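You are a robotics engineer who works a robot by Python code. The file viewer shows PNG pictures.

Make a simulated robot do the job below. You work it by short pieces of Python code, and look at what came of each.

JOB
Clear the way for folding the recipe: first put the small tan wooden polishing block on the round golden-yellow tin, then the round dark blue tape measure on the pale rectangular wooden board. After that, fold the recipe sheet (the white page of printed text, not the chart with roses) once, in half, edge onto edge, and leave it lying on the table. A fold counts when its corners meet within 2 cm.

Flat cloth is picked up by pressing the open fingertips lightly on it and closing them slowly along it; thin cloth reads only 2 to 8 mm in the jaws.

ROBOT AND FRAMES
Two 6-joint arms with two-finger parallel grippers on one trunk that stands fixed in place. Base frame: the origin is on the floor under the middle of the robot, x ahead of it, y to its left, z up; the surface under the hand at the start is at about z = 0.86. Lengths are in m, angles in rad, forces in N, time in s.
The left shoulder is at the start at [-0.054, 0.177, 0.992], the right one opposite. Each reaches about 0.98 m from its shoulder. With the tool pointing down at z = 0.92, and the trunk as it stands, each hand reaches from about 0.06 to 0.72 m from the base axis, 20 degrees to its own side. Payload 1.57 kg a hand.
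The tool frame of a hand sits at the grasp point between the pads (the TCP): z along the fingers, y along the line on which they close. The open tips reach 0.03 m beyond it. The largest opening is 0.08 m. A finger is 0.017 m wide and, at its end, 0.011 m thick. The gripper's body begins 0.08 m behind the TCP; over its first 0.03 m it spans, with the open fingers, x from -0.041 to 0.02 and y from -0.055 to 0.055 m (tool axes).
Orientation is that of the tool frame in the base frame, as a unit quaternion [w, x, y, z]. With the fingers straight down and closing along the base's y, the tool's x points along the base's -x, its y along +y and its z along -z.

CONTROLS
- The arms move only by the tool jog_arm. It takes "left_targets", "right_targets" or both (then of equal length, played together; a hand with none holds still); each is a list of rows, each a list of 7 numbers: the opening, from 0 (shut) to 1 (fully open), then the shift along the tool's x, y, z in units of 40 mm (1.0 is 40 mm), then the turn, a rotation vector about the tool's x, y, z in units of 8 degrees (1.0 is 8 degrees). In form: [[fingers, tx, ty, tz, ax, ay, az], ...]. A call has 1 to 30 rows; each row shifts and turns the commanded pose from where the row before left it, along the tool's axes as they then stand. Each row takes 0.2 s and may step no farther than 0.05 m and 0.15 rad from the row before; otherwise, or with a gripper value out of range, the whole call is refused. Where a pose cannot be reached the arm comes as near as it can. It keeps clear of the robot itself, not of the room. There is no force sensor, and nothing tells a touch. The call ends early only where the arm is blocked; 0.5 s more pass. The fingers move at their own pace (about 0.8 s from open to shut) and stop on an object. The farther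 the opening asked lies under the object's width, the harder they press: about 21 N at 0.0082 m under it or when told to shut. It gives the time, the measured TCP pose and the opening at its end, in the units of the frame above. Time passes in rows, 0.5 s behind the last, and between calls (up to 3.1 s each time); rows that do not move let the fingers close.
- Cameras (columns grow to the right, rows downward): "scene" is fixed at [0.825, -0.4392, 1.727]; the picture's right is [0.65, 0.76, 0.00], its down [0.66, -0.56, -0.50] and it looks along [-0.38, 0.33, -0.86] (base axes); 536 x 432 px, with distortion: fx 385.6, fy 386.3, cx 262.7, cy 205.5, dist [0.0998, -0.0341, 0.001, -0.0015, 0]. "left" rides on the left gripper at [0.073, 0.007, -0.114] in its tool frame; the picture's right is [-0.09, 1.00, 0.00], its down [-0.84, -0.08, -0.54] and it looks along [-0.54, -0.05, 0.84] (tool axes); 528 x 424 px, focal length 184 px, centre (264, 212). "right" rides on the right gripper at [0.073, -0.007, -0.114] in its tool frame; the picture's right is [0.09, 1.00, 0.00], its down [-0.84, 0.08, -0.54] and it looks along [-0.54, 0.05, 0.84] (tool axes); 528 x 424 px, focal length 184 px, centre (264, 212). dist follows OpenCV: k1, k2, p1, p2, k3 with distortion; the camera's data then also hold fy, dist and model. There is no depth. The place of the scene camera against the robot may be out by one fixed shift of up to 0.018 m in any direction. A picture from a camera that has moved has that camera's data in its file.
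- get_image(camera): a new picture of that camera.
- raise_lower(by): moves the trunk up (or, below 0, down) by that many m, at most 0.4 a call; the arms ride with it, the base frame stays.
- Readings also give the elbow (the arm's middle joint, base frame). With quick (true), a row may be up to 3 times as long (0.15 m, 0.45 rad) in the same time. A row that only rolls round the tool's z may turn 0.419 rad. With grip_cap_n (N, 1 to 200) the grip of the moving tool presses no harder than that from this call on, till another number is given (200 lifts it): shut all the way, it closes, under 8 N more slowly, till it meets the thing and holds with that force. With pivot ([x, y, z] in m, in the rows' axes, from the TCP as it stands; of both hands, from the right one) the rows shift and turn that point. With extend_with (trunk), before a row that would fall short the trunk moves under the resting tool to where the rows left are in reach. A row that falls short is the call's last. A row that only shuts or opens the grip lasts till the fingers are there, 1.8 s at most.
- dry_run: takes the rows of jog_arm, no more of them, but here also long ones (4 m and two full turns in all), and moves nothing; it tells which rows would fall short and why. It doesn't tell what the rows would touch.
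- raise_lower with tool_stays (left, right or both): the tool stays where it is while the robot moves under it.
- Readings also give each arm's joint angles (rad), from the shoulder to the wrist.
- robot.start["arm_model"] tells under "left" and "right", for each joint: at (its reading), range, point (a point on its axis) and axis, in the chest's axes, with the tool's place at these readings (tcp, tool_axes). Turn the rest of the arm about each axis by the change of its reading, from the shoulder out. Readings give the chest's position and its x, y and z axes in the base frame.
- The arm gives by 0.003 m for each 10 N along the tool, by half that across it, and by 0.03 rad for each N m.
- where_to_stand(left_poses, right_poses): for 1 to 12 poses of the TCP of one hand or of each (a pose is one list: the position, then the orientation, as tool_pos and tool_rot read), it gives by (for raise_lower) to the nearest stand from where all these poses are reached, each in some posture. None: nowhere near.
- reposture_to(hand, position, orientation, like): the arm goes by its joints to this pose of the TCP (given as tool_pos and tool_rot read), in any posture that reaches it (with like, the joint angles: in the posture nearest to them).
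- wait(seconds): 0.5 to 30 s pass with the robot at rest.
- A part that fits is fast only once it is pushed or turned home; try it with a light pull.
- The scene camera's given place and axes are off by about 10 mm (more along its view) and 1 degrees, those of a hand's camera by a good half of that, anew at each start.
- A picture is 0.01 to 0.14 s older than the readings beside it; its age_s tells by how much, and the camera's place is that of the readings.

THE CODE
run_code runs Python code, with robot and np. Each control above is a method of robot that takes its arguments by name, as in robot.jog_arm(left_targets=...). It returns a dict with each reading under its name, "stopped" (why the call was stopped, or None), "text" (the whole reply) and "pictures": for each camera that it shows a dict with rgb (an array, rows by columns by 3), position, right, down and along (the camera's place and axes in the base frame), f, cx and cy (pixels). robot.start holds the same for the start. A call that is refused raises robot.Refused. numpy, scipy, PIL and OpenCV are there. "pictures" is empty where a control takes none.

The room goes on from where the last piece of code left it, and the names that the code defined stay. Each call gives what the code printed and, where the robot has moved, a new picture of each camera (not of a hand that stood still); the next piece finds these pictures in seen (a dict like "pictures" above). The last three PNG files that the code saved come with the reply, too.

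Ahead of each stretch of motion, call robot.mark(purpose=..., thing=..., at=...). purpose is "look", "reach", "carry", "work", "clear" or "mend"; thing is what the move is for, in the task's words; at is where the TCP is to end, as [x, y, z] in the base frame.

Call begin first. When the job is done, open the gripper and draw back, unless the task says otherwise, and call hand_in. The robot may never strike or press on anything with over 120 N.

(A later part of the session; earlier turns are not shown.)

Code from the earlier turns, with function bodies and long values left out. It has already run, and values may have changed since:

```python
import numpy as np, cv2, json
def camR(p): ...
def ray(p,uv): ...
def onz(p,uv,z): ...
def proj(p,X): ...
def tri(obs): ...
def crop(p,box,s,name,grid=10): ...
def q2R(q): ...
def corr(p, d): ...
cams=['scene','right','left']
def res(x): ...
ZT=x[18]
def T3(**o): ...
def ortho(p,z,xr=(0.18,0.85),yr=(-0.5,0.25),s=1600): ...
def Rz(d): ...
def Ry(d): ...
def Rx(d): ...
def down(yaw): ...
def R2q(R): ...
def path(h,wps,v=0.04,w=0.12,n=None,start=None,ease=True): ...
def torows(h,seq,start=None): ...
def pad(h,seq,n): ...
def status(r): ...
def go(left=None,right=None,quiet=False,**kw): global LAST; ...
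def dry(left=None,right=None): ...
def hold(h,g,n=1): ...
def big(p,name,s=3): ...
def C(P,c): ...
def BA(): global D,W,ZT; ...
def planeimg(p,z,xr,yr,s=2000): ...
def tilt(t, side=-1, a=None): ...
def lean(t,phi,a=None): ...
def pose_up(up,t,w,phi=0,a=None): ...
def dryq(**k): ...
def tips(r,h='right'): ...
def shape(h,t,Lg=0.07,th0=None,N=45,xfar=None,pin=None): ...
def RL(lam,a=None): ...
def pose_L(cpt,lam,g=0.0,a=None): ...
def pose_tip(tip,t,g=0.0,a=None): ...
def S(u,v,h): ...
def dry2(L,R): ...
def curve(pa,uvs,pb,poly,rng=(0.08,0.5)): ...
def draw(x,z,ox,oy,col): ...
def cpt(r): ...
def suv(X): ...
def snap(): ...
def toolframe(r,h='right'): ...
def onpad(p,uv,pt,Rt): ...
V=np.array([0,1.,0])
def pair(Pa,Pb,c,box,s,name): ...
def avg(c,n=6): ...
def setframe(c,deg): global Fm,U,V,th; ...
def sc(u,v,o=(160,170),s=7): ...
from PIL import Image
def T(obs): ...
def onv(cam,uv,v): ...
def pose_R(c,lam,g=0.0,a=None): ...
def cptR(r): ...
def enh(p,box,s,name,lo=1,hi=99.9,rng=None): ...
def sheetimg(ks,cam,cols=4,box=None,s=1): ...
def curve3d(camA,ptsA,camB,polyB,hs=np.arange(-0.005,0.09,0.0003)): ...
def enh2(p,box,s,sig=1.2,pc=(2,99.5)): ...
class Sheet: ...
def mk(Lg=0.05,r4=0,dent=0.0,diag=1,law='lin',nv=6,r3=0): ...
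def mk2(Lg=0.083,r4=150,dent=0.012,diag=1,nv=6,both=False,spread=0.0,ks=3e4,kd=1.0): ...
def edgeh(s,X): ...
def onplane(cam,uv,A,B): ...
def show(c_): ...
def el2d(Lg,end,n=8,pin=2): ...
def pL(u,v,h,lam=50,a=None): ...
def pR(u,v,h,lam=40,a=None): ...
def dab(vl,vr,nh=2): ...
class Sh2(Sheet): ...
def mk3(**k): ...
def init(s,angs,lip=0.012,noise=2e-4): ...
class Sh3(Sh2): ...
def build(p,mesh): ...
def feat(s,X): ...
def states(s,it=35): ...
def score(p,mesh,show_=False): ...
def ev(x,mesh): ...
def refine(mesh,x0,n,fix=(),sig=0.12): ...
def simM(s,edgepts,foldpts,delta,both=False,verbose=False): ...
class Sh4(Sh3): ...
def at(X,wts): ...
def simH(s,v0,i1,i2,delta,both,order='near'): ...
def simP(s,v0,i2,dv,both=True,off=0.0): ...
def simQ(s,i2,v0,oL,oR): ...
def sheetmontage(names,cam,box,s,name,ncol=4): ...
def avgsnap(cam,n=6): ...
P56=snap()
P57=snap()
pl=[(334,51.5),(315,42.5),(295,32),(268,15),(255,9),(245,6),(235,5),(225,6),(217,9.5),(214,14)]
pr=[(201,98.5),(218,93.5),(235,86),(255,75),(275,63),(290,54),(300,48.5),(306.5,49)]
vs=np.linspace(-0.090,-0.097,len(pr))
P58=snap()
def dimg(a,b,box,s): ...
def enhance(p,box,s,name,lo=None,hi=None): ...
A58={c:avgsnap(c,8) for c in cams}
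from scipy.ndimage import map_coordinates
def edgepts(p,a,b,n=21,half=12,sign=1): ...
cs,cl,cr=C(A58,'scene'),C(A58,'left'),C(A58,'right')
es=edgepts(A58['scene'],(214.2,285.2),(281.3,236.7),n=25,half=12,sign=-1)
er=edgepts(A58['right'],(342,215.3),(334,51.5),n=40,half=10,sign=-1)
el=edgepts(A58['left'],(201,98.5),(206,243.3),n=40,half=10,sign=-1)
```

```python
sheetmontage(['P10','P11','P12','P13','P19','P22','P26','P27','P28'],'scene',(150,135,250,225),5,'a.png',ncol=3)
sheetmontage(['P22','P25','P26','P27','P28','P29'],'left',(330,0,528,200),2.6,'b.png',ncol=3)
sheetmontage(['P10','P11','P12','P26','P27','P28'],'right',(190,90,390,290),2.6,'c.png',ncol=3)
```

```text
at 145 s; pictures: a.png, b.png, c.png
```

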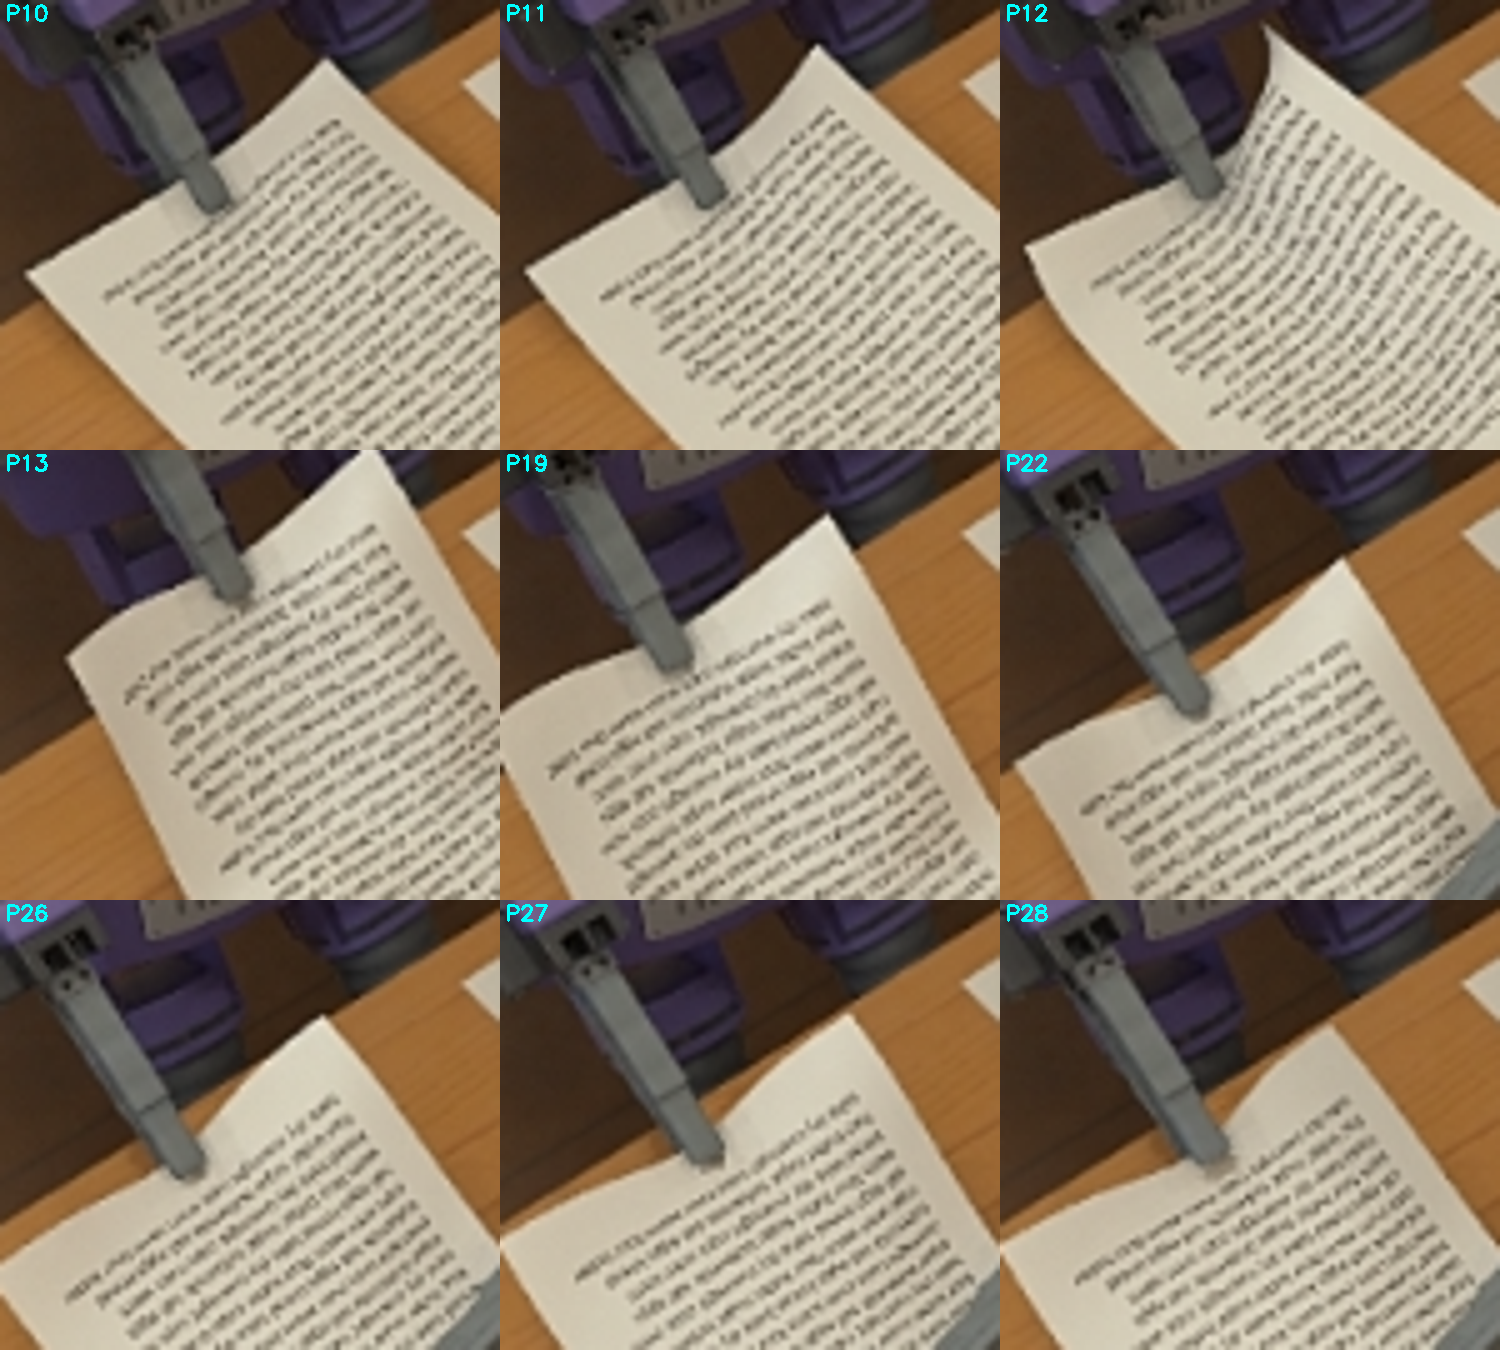

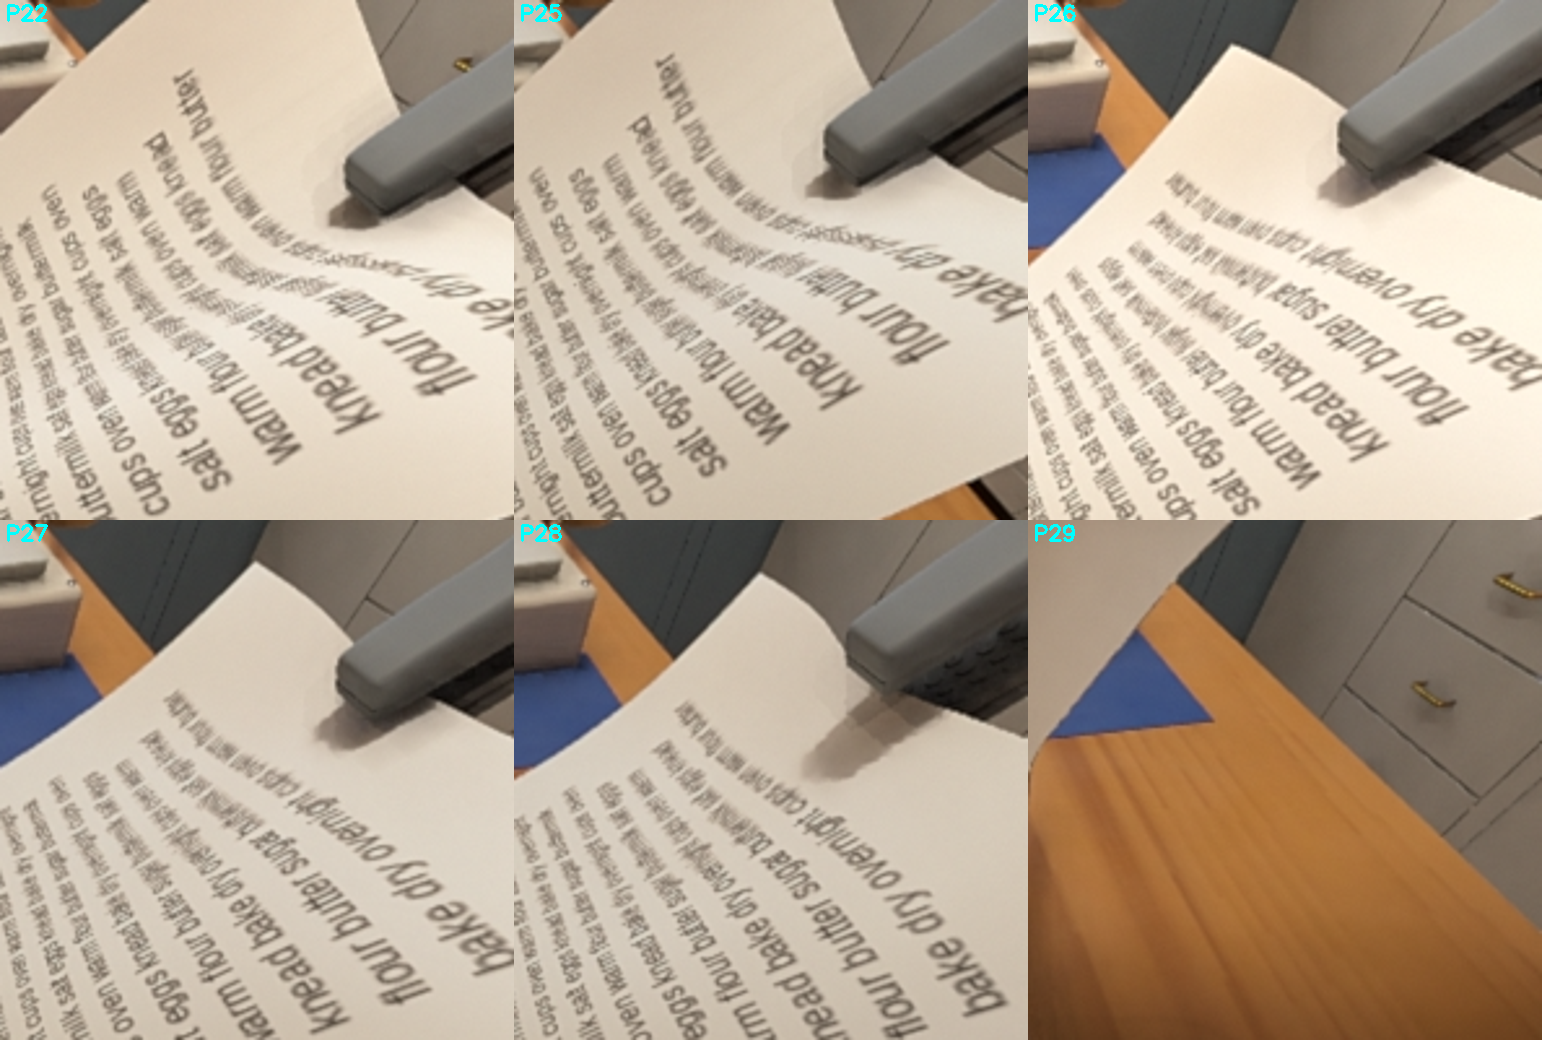

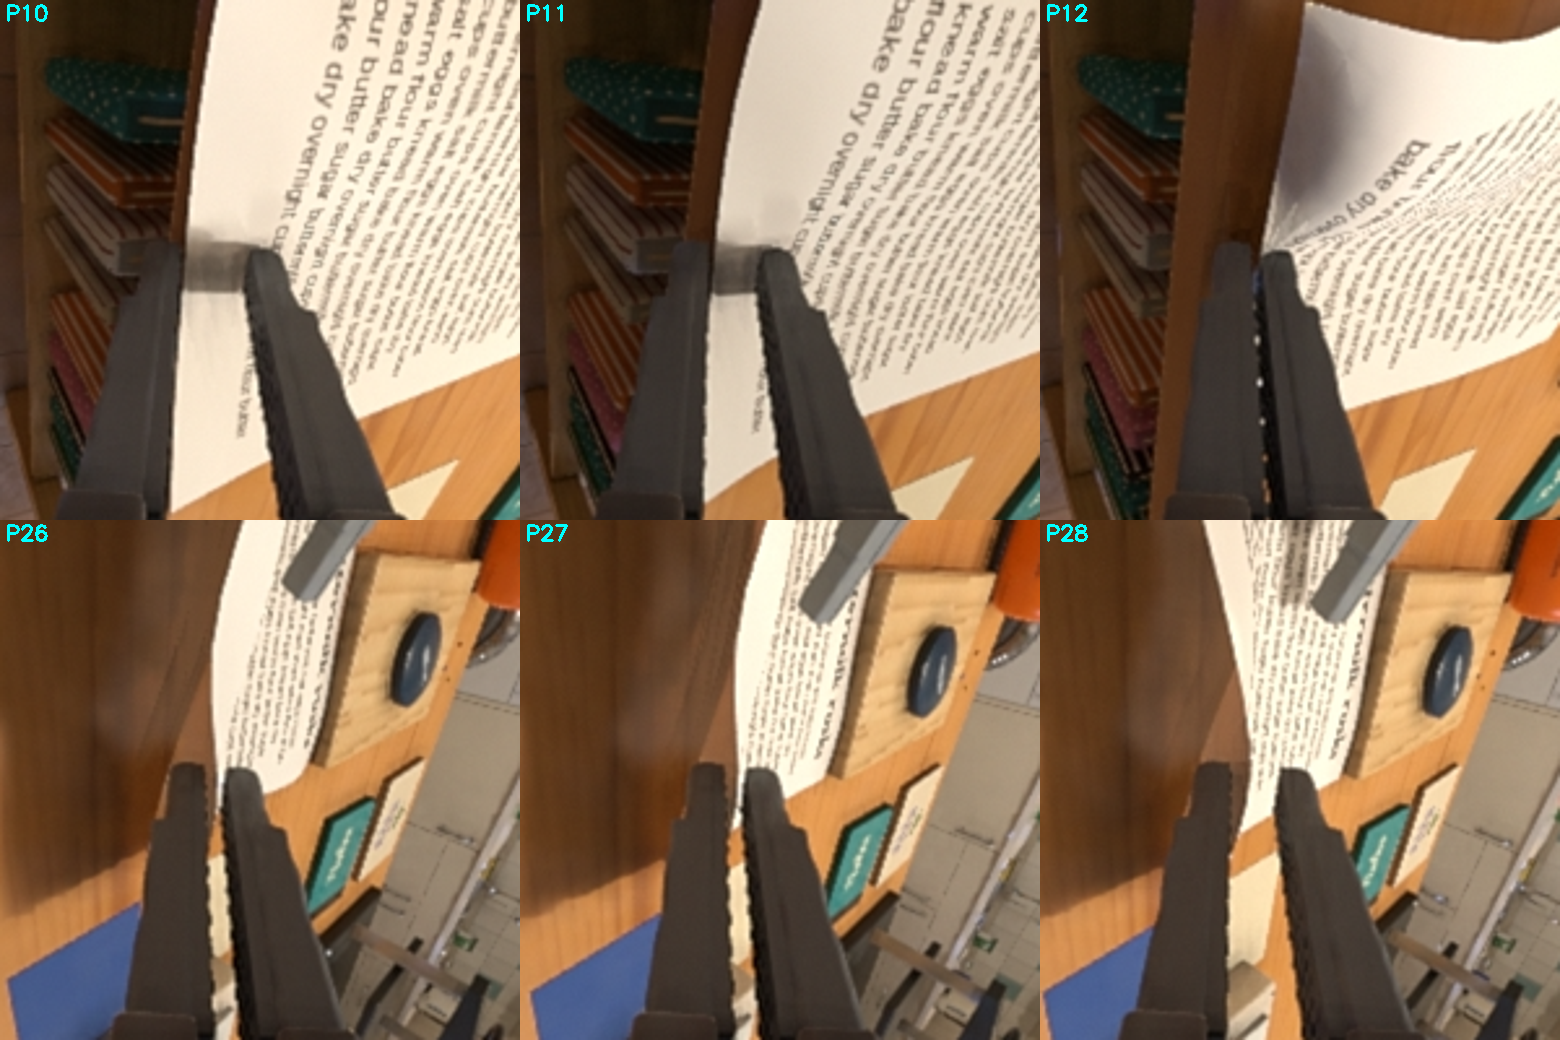

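```python
tl=pL(-0.040,0.012,-0.007); tr=pR(0.010,0.006,0.030)
Ls=path('left',[pL(-0.046,0.045,0.040),pL(-0.040,0.015,0.030),pL(-0.040,0.012,0.010),tl],n=12)
Rs=path('right',[pR(-0.030,-0.055,0.040),tr],n=12)
dry2(Ls,Rs)
robot.mark(purpose="mend",thing="recipe sheet: smooth the dent out of the flap's edge",at=[float(x) for x in tl[0]])
r=go(left=Ls,right=Rs)
print(suv(cptR(r)), suv(cpt(r)))
P59=snap()
crop(P59['scene'],(160,170,300,300),6,'a.png')
crop(P59['left'],(140,20,400,280),4,'b.png')
crop(P59['right'],(110,40,370,300),4,'c.png')
```

```text
left pos [ 0.4698 -0.2048  0.8855] err [0.7 2.  6.7] rot err [-1.43 -0.01 -0.03] w 0.0001 q [-0.377, 0.641, 0.0, 2.129, 0.852, 1.272, 1.637]
right pos [ 0.5147 -0.2491  0.9182] err [-0.3 -1.  -0.2] rot err [-0.19 -0.26 -0.04] w 0.0 q [0.379, 0.562, 0.0, 1.953, 0.721, 1.641, 1.272]
t 148.3 stopped None chest [-0.0845, -0.0002, 0.9968]
[0.01   0.0049 0.0297] [-0.0394  0.0134  0.0001]
at 148 s; pictures: scene, right, left, a.png, b.png, c.png
```

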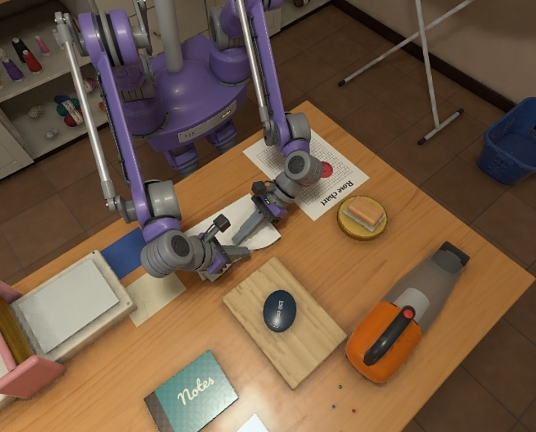

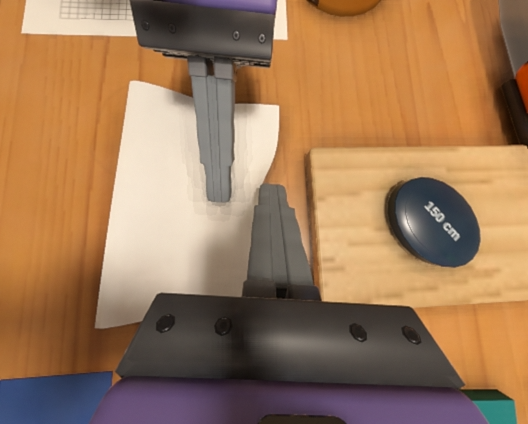

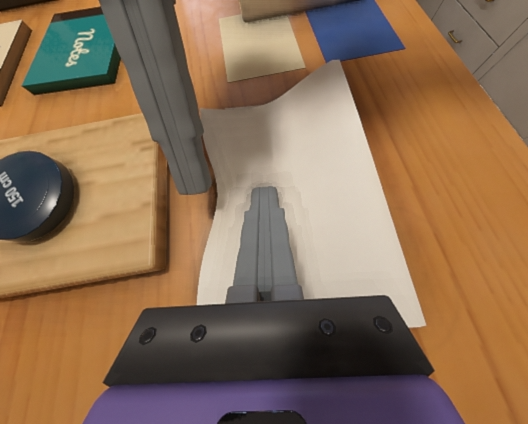

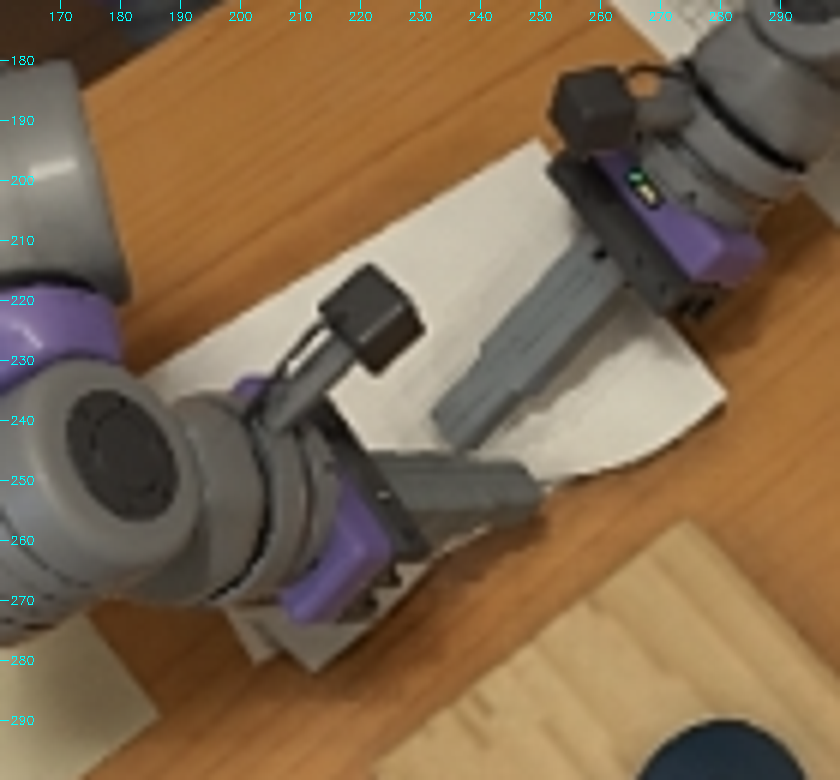

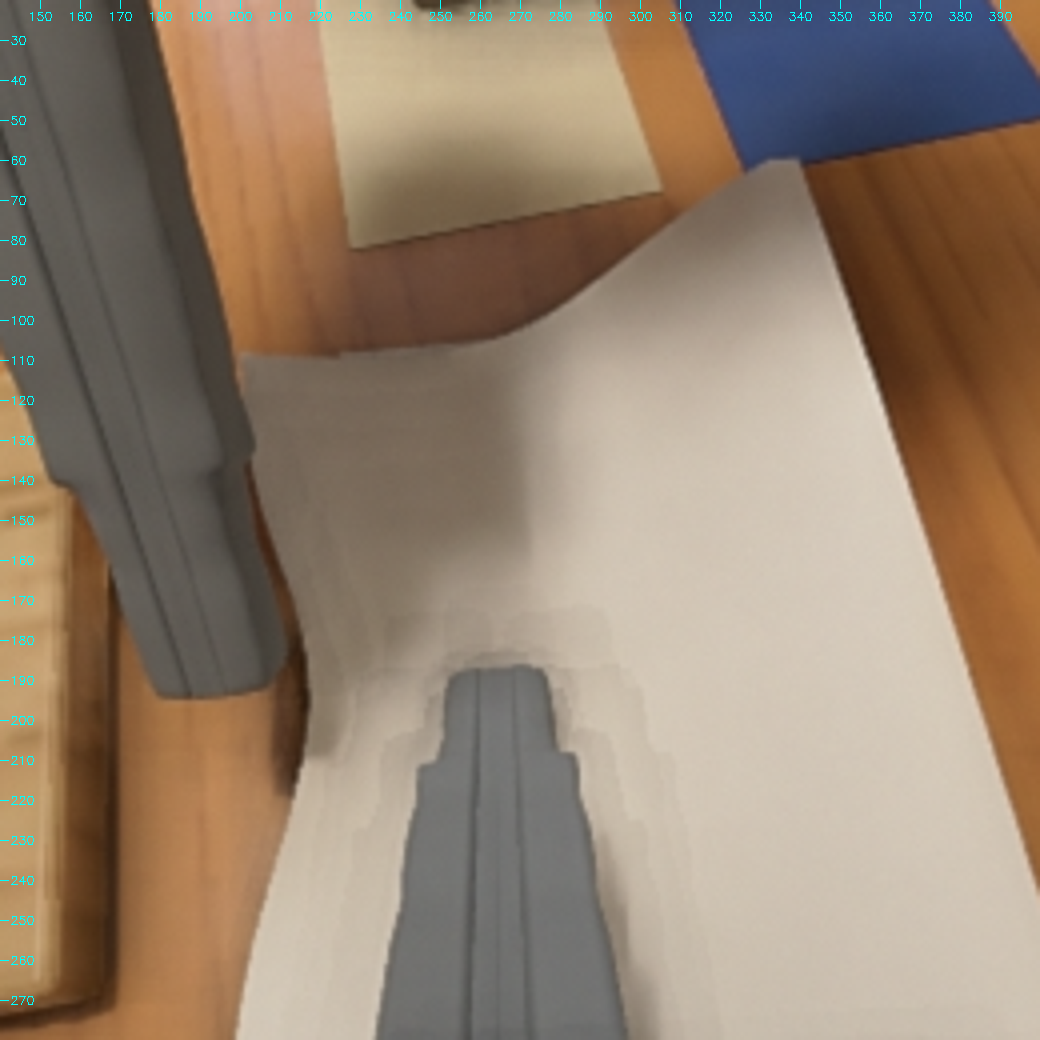

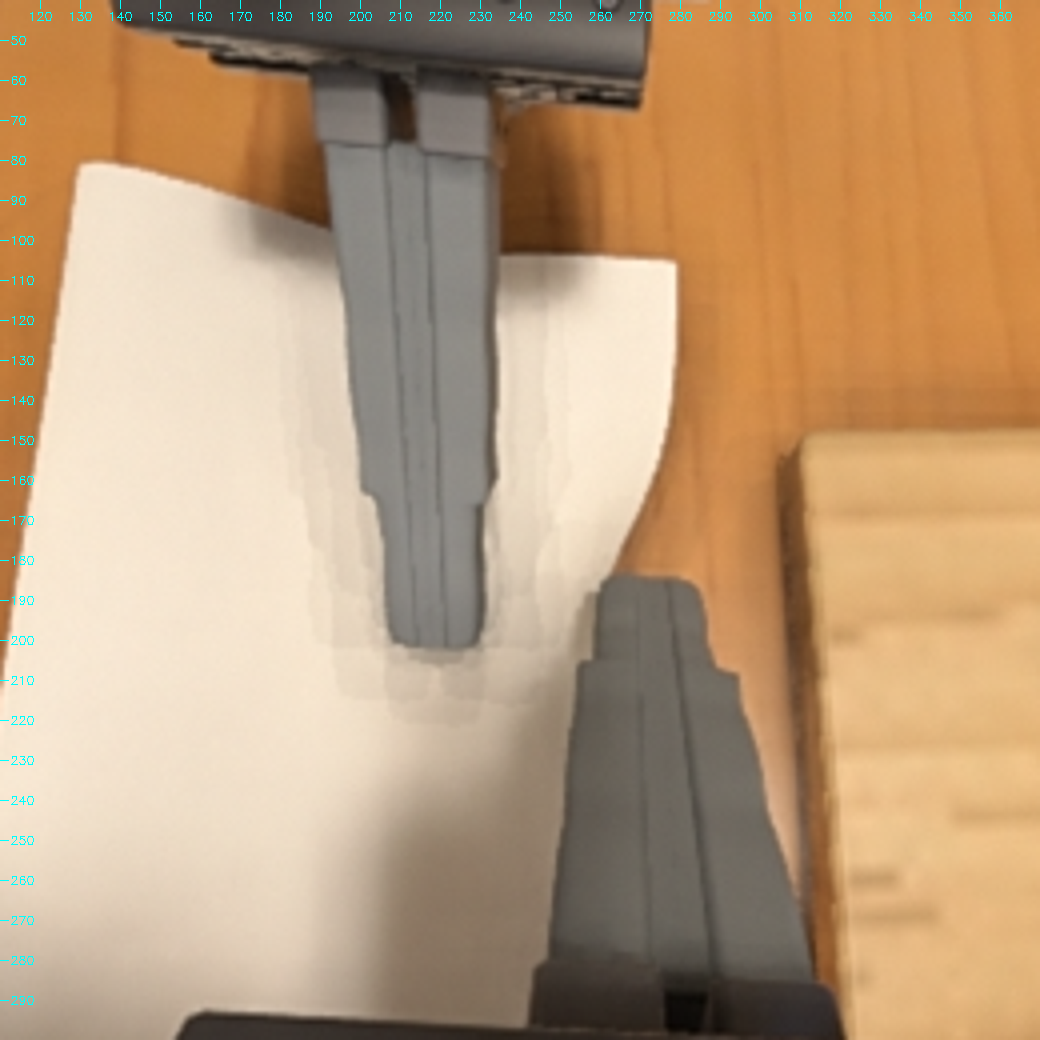

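```python
cs,cl,cr=C(P59,'scene'),C(P59,'left'),C(P59,'right')
for uv in [(200,109),(203,140),(213,167),(217,185),(217.5,195),(216,210),(212,227),(204,255),(199,280)]:
    print(uv,[np.round(suv(onz(cl,uv,ZT+h))*1e3,1)[:2] for h in (0.002,0.008,0.014)])
for uv in [(279,105),(278.5,135),(275,157),(268,175),(264,184),(258,200)]:
    print(uv,[np.round(suv(onz(cr,uv,ZT+h))*1e3,1)[:2] for h in (0.002,0.008,0.014)])
print('flap R',T([(cs,(212.3,282)),(cl,(200,108.5))]))
print('flap L',T([(cs,(281.3,236.3)),(cr,(279,105))]))
es=np.array([(272,242.5),(266,246),(260,248.5),(254,250)])
print(np.round(curve3d(cs,es,cr,[(279,105),(278.5,135),(275,157),(268,175),(264,184),(258,200)])*[1e3,1e3,1e3,1],1))
```

```text
(200, 109) [array([  28.2, -106.6]), array([ 25.4, -99.6]), array([ 22.5, -92.6])]
(203, 140) [array([ 22.6, -63.3]), array([ 20., -58.]), array([ 17.4, -52.7])]
(213, 167) [array([ 10.8, -29.4]), array([  8.7, -25.4]), array([  6.5, -21.4])]
(217, 185) [array([ 6.3, -9.2]), array([ 4.3, -5.9]), array([ 2.3, -2.7])]
(217.5, 195) [array([5.6, 1.3]), array([3.6, 4.1]), array([1.6, 6.9])]
(216, 210) [array([ 6.6, 16.1]), array([ 4.6, 18.3]), array([ 2.6, 20.6])]
(212, 227) [array([ 9.8, 31.7]), array([ 7.6, 33.4]), array([ 5.5, 35. ])]
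(204, 255) [array([15.8, 55.6]), array([13.5, 56.3]), array([11.1, 57. ])]
(199, 280) [array([19. , 75.2]), array([16.5, 75.1]), array([14. , 75.1])]
(279, 105) [array([ 18.7, 119.9]), array([ 18.1, 115.3]), array([ 17.6, 110.7])]
(278.5, 135) [array([20.2, 84.2]), array([19.6, 80.7]), array([19. , 77.2])]
(275, 157) [array([17.8, 58.6]), array([17.3, 56. ]), array([16.8, 53.3])]
(268, 175) [array([11.6, 38. ]), array([11.2, 36. ]), array([10.9, 33.9])]
(264, 184) [array([ 8. , 27.8]), array([ 7.8, 26.1]), array([ 7.6, 24.4])]
(258, 200) [array([ 2.9, 10.2]), array([2.8, 9.1]), array([2.8, 7.9])]
flap R (array([ 0.0216, -0.0901,  0.0162]), ([array([-0.1, -0.1]), array([-0.2,  0.2])],))
flap L (array([0.0169, 0.1079, 0.0181]), ([array([-0. ,  0.2]), array([-0.3, -0.6])],))
[[18.1 79.4 19.9  0.1]
 [17.3 62.3 19.   0.1]
 [15.1 46.4 19.9  0. ]
 [10.7 32.  21.1  0. ]]
at 148 s; pictures: none, as the robot has not moved
```

```python
tr=pR(0.021,0.010,-0.005)
robot.mark(purpose="mend",thing="recipe sheet: smooth the dent out of the flap's edge",at=[float(x) for x in tr[0]])
seq=path('right',[pR(0.004,0.010,0.022),pR(0.008,0.010,0.010),pR(0.010,0.010,0.002),pR(0.010,0.010,-0.005)],n=8)
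r=go(right=seq)
print(suv(cptR(r)), suv(cpt(r)))
P60=snap()
crop(P60['scene'],(160,170,300,300),6,'a.png')
crop(P60['left'],(140,60,340,300),4,'b.png')
crop(P60['right'],(150,60,350,300),4,'c.png')
```

```text
left pos [ 0.4697 -0.2048  0.8855] err [0.6 2.  6.7] rot err [-1.36 -0.09  0.  ] w 0.0001 q [-0.377, 0.641, 0.0, 2.131, 0.852, 1.272, 1.637]
right pos [ 0.5162 -0.2455  0.8888] err [ 0.8 -1.3  5.4] rot err [ 0.31 -0.44 -0.09] w 0.0 q [0.372, 0.611, 0.0, 2.028, 0.73, 1.637, 1.278]
t 150.1 stopped None chest [-0.0849, 0.0001, 0.997]
[0.0112 0.0089 0.0004] [-0.0395  0.0134  0.0001]
at 150 s; pictures: scene, right, a.png, b.png, c.png
```

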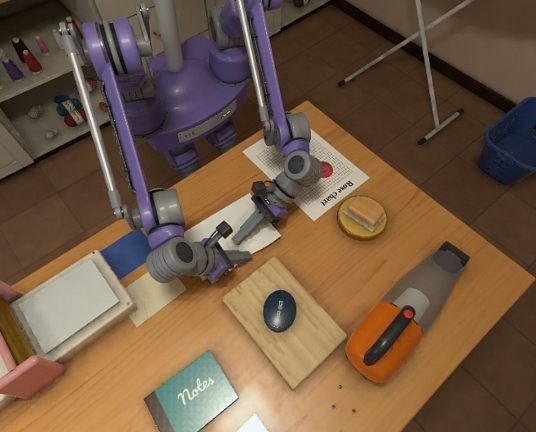

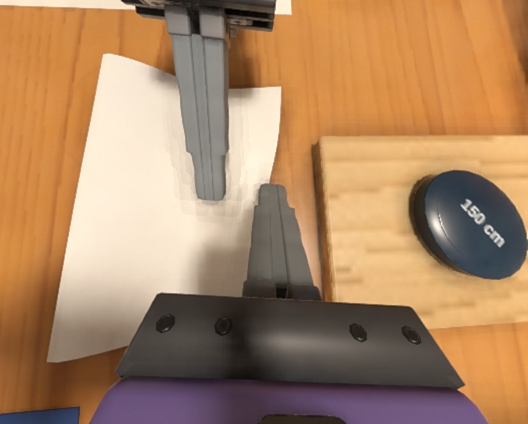

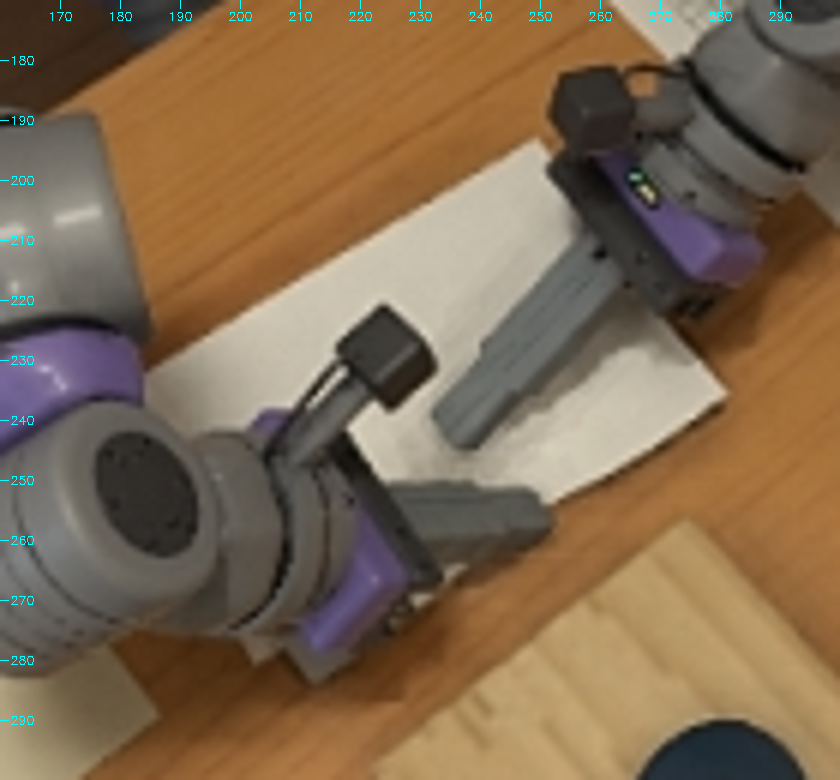

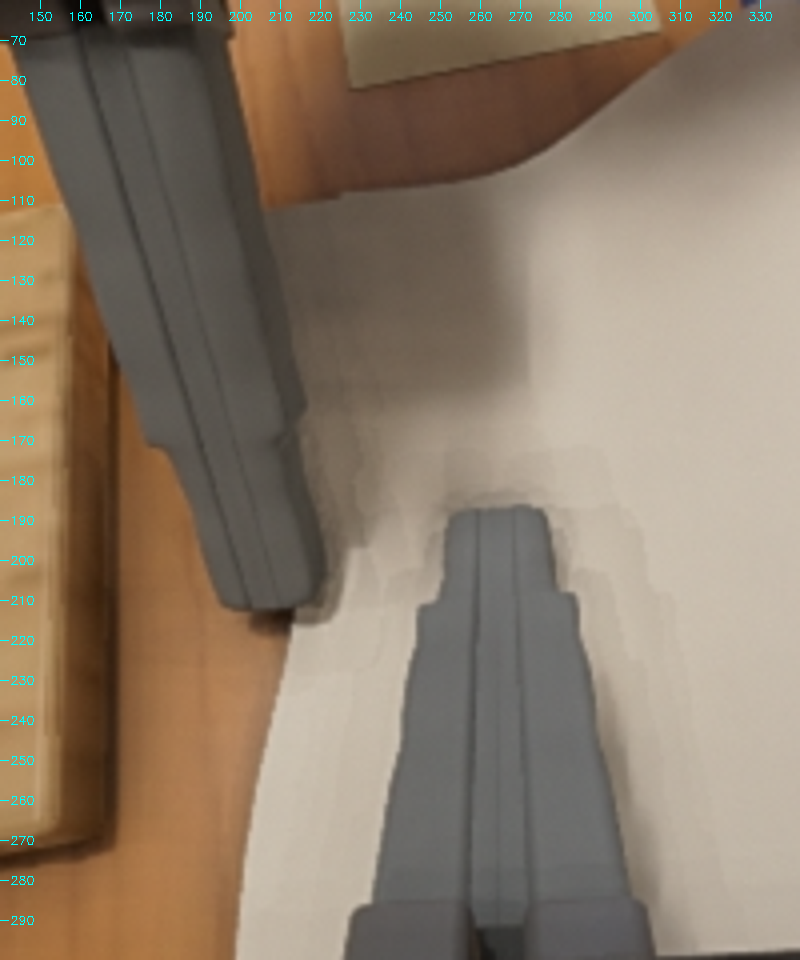

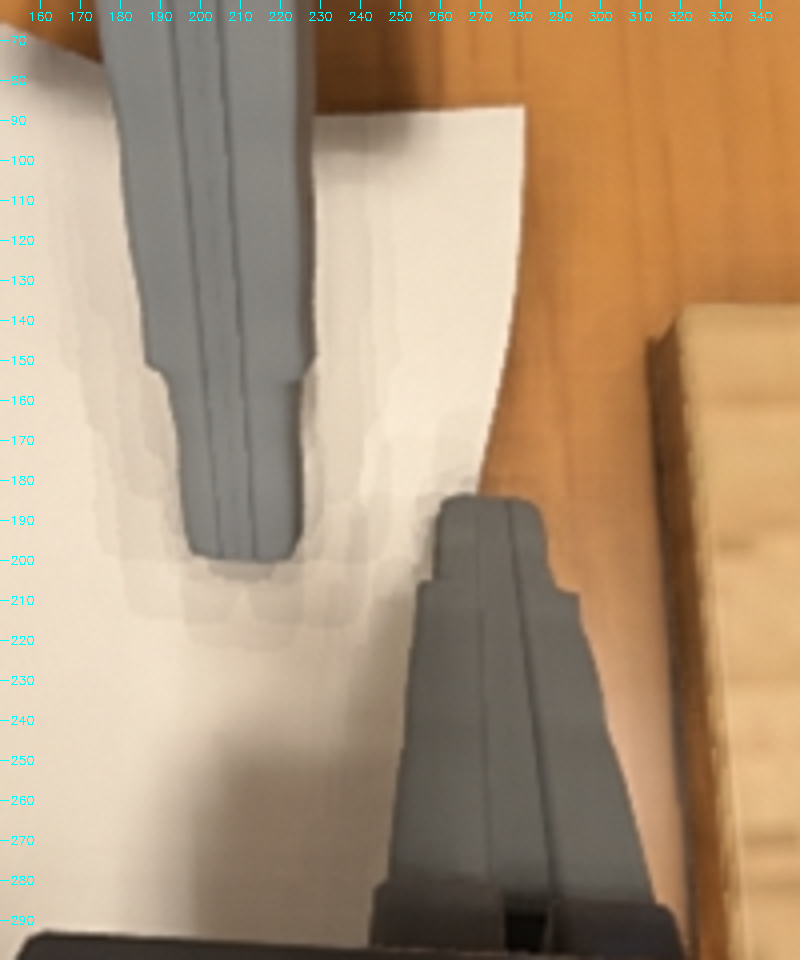

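```python
seq=path('right',[pR(0.023,0.010,-0.006)],n=7,ease=False)
r=go(right=seq)
print(suv(cptR(r)), suv(cpt(r)))
P61=snap()
crop(P61['scene'],(160,170,300,300),6,'a.png')
crop(P61['left'],(140,60,340,300),4,'b.png')
crop(P61['right'],(150,60,350,300),4,'c.png')
```

```text
left pos [ 0.4693 -0.2044  0.8856] err [0.2 2.4 6.8] rot err [-1.22 -0.24  0.07] w 0.0001 q [-0.377, 0.641, 0.0, 2.131, 0.848, 1.271, 1.637]
right pos [ 0.5242 -0.247   0.8894] err [-4.1 -1.4  7. ] rot err [0.54 0.44 0.32] w 0.0 q [0.367, 0.646, 0.0, 2.002, 0.728, 1.651, 1.285]
t 151.8 stopped None chest [-0.0879, 0.0004, 0.9958]
[0.0188 0.0084 0.0011] [-0.0399  0.0138  0.0002]
at 152 s; pictures: scene, right, a.png, b.png, c.png
```

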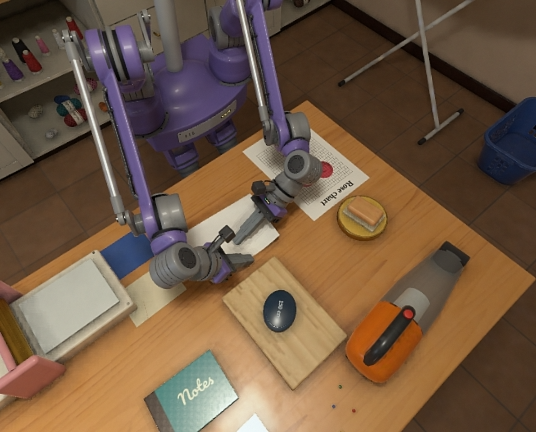

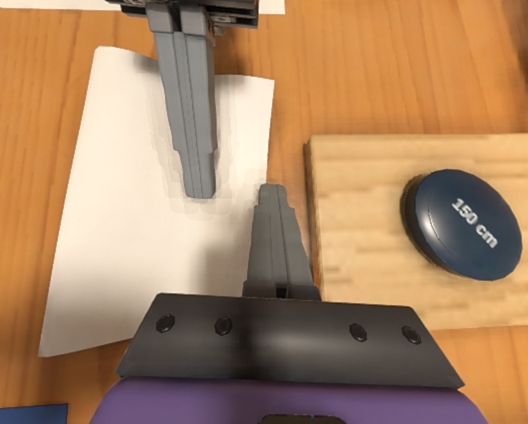

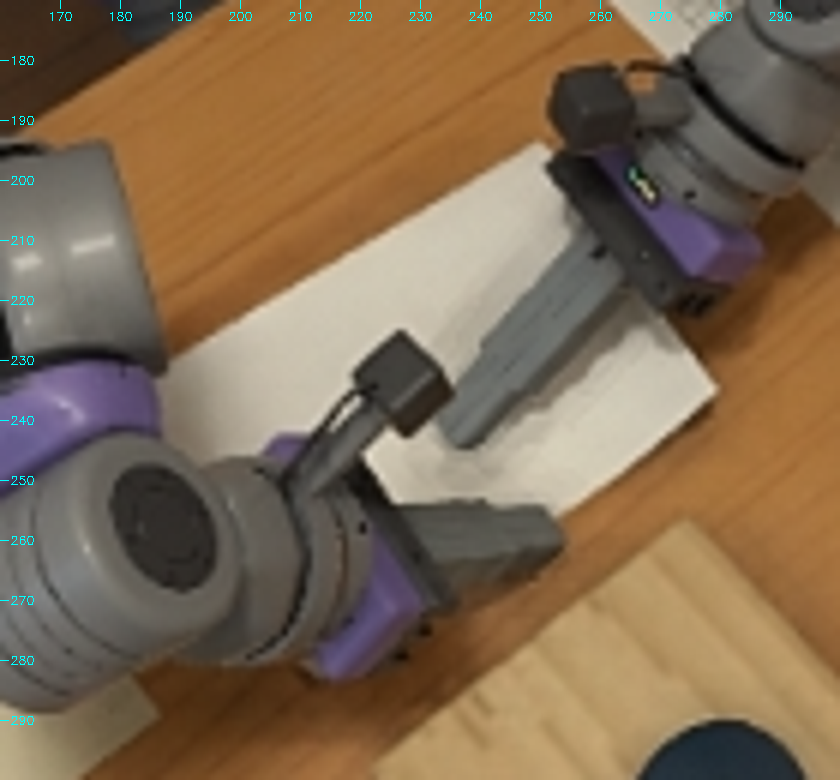

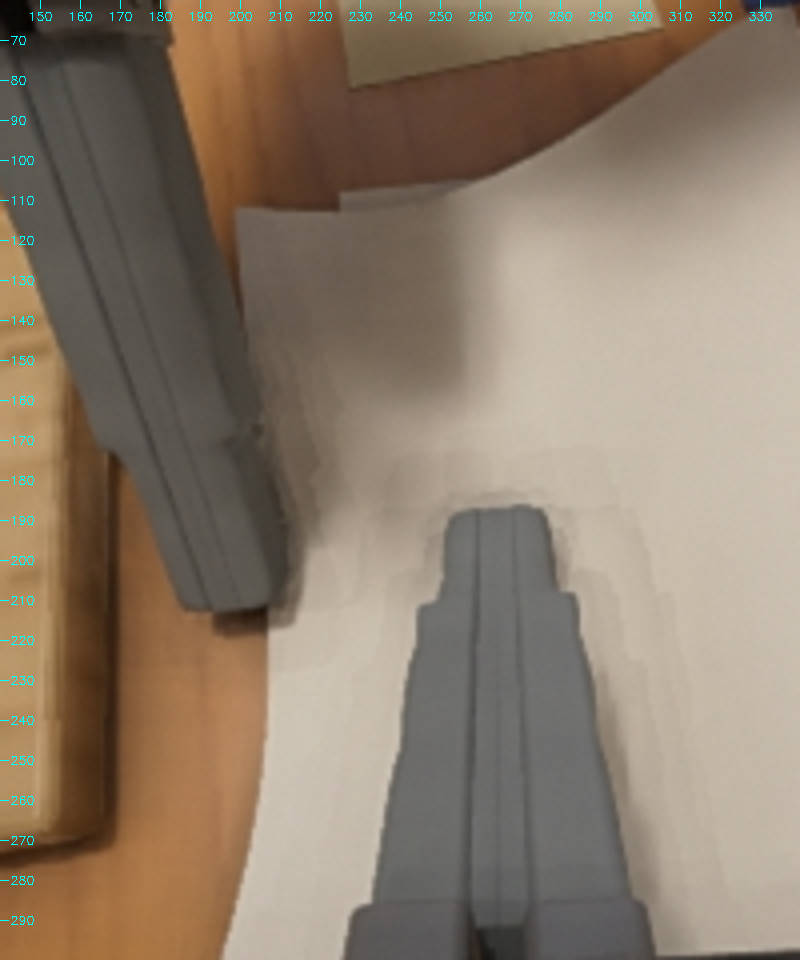

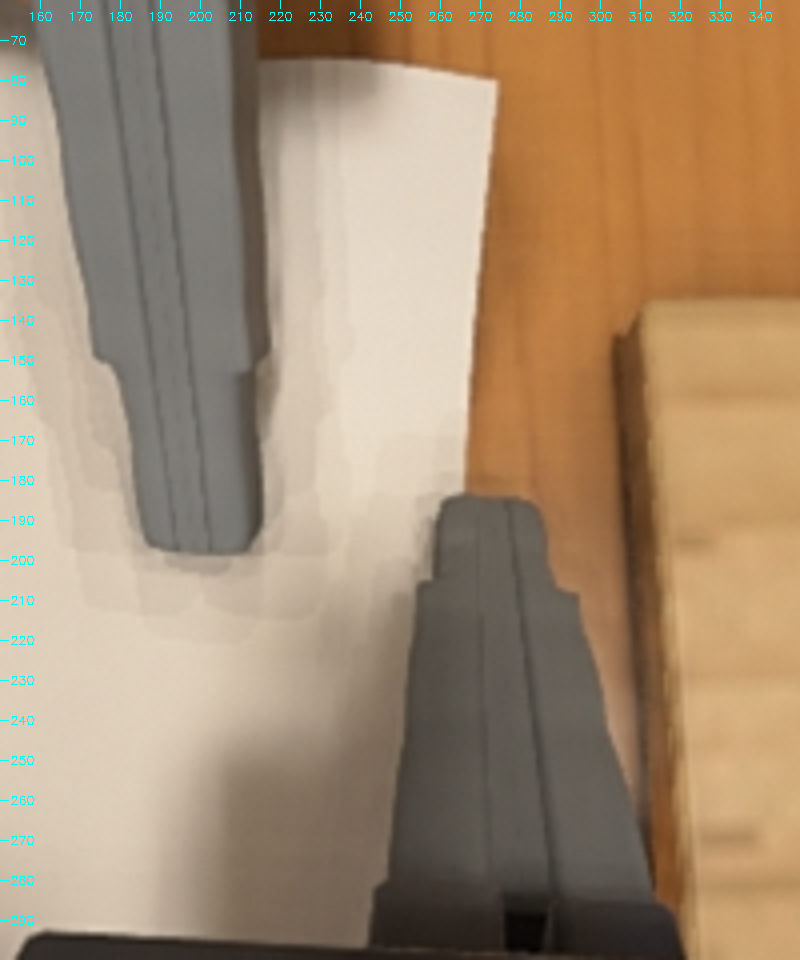

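```python
seq=path('right',[pR(0.031,0.010,-0.007)],n=5,ease=False)
r=go(right=seq)
print(suv(cptR(r)), suv(cpt(r)))
P62=snap()
crop(P62['scene'],(160,170,300,300),6,'a.png')
crop(P62['left'],(140,60,340,300),4,'b.png')
crop(P62['right'],(150,40,350,280),4,'c.png')
```

```text
left pos [ 0.4688 -0.2049  0.8877] err [-0.3  1.9  8.9] rot err [-1.22 -0.24  0.07] w 0.0001 q [-0.377, 0.641, 0.0, 2.129, 0.848, 1.269, 1.639]
right pos [ 0.5312 -0.247   0.8881] err [-5.1 -0.6  6.7] rot err [0.46 0.46 0.5 ] w 0.0 q [0.363, 0.663, 0.0, 1.986, 0.726, 1.651, 1.288]
t 153.1 stopped None chest [-0.0884, 0.0004, 0.9957]
[ 0.0257  0.0091 -0.0003] [-0.0403  0.0133  0.0023]
at 153 s; pictures: scene, right, a.png, b.png, c.png
```

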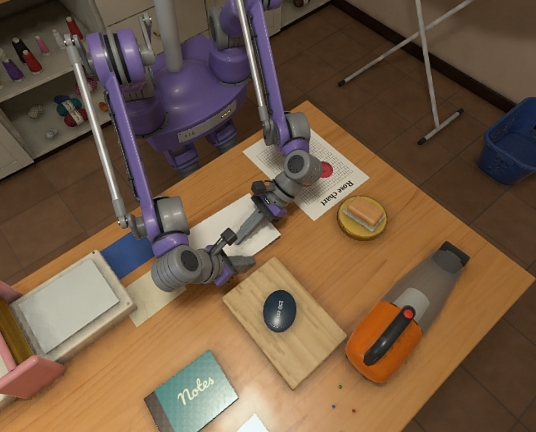

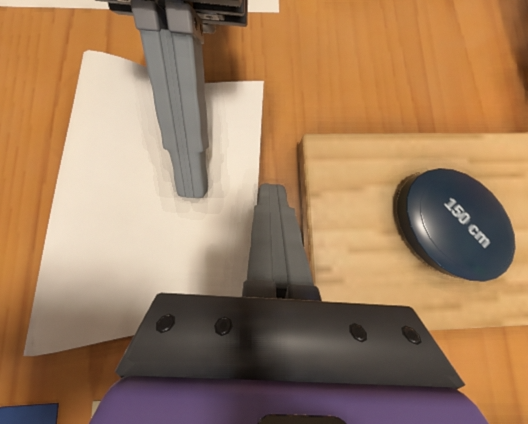

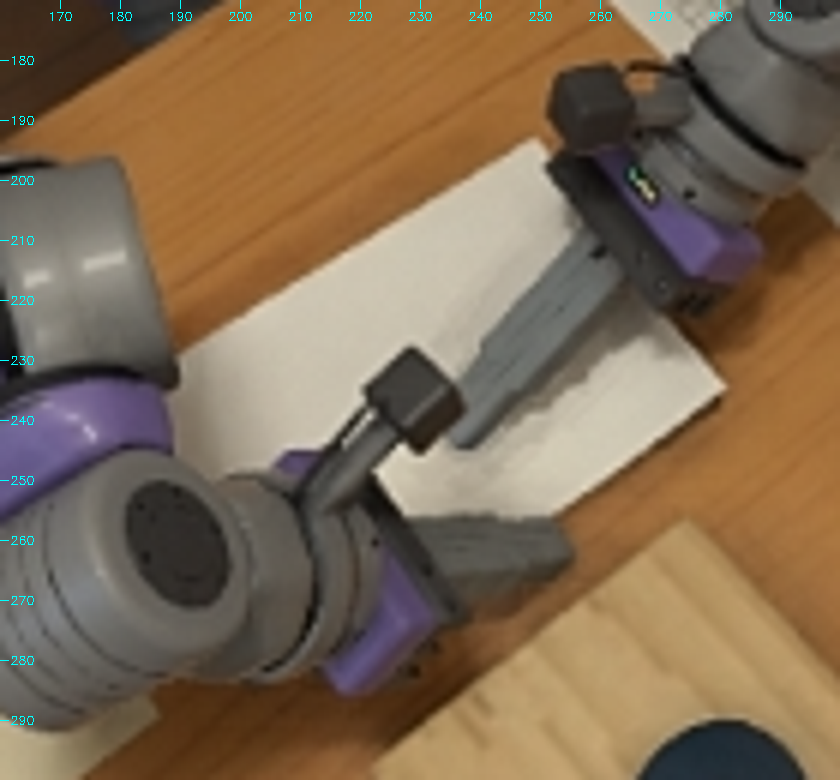

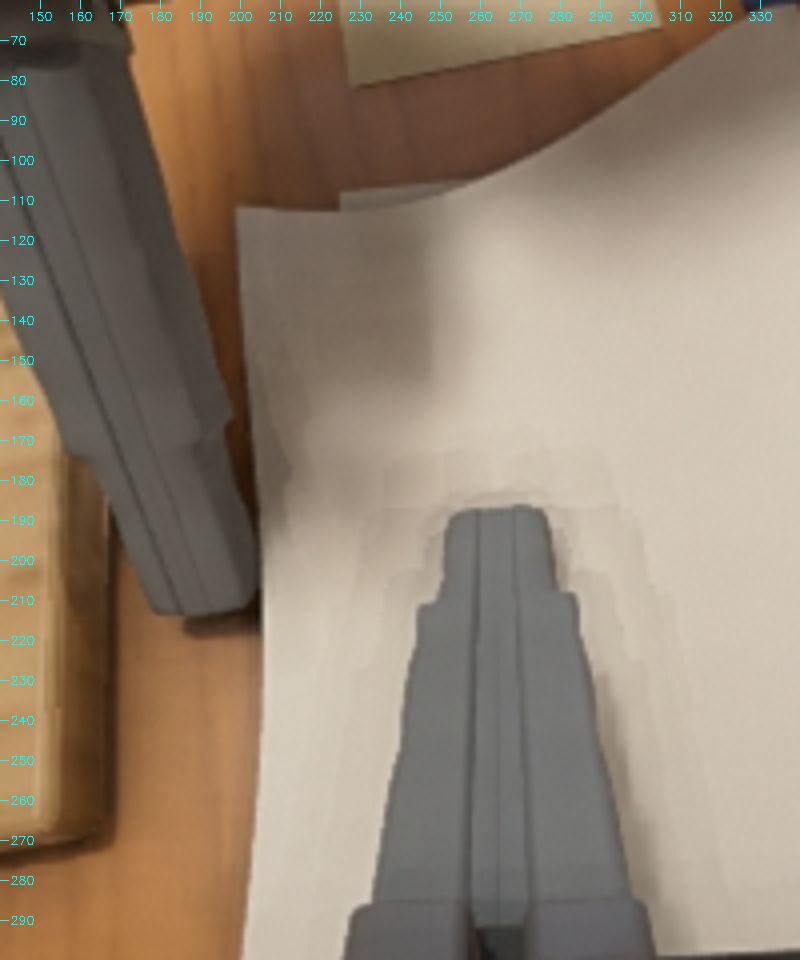

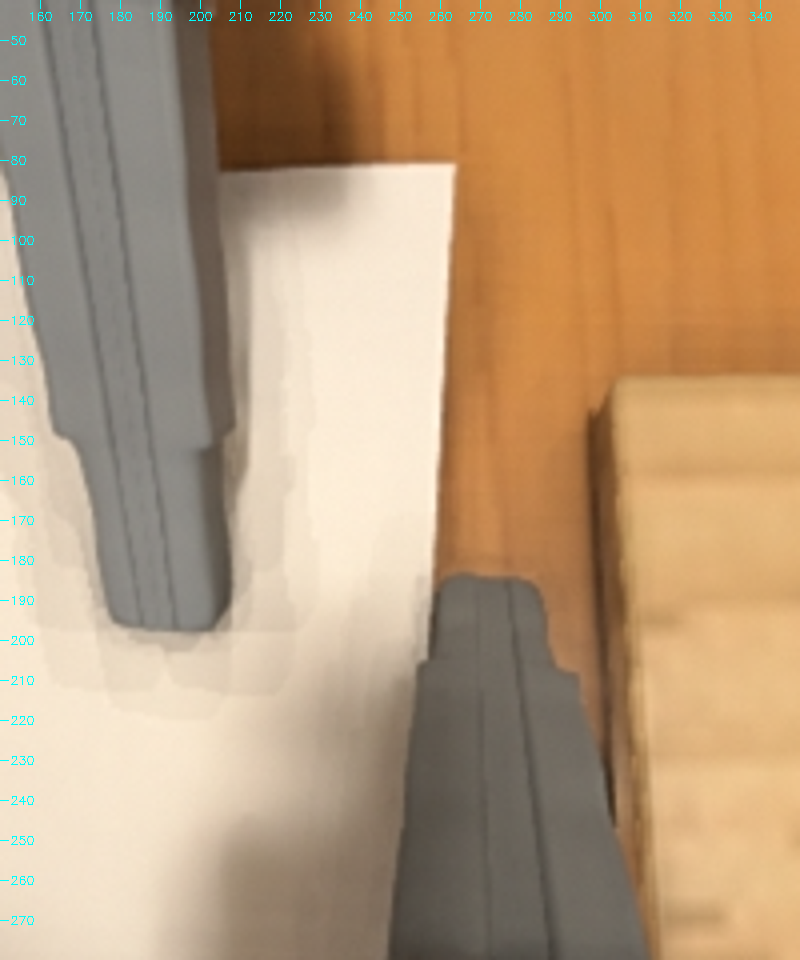

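```python
A62={c:avgsnap(c,5) for c in cams}
cs,cl,cr=C(A62,'scene'),C(A62,'left'),C(A62,'right')
crop(A62['left'],(170,90,260,320),5,'a.png')
crop(A62['scene'],(235,215,295,275),12,'b.png')
print('flap L',T([(cs,(281.2,234.3)),(cr,(263.7,81))]))
es=np.array([(277,237.5),(271,242),(265,246.5),(259,251),(254,254.7)])
er=edgepts(A62['right'],(263.7,81),(259,183),n=15,half=6,sign=1)
print(np.round(er[::3],1))
print(np.round(curve3d(cs,es,cr,er)*[1e3,1e3,1e3,1],1))
el=edgepts(A62['left'],(205.7,220),(200.5,296),n=12,half=6,sign=-1)
print(np.round(curve3d(cs,es,cl,el)*[1e3,1e3,1e3,1],1))
for uv in [(199.3,112),(200.5,145),(203.5,170),(205.3,195),(205.7,215),(205.5,240),(203.5,265),(201,290)]:
    print(uv,[np.round(suv(onz(cl,uv,ZT+h))*1e3,1)[:2] for h in (0.002,0.008,0.014,0.02)])
```

```text
flap L (array([0.0132, 0.1104, 0.02  ]), ([array([0. , 0.3]), array([-0.6, -0.7])],))
[[263.9  83.1]
 [262.4 104. ]
 [261.3 125. ]
 [260.3 146. ]
 [259.2 166.9]]
[[14.2 97.  20.8  0. ]
 [14.6 78.9 17.2  0.1]
 [14.7 61.2 13.   0.1]
 [15.3 43.2 10.   0.1]
 [15.8 28.3  7.9  0.1]]
[[12.  98.7 15.1 21. ]
 [12.  80.8 10.6  0.1]
 [12.5 62.6  7.3  0. ]
 [13.2 44.5  4.6  0.1]
 [14.1 29.3  3.4  0.1]]
(199.3, 112) [array([  28.1, -102. ]), array([ 25.2, -95.2]), array([ 22.3, -88.4]), array([ 19.4, -81.6])]
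(200.5, 145) [array([ 24.2, -57. ]), array([ 21.5, -52. ]), array([ 18.7, -46.9]), array([ 15.9, -41.8])]
(203.5, 170) [array([ 19.5, -26.8]), array([ 16.9, -22.9]), array([ 14.4, -19. ]), array([ 11.8, -15.1])]
(205.3, 195) [array([16.4,  0.5]), array([14. ,  3.3]), array([11.5,  6.1]), array([9.1, 9. ])]
(205.7, 215) [array([15.1, 20.3]), array([12.7, 22.4]), array([10.3, 24.5]), array([ 7.9, 26.5])]
(205.5, 240) [array([14.3, 43.2]), array([11.9, 44.4]), array([ 9.5, 45.5]), array([ 7.2, 46.7])]
(203.5, 265) [array([15., 64.]), array([12.6, 64.4]), array([10.2, 64.8]), array([ 7.8, 65.1])]
(201, 290) [array([16.1, 83.2]), array([13.7, 82.8]), array([11.2, 82.4]), array([ 8.8, 82.1])]
at 153 s; pictures: a.png, b.png
```

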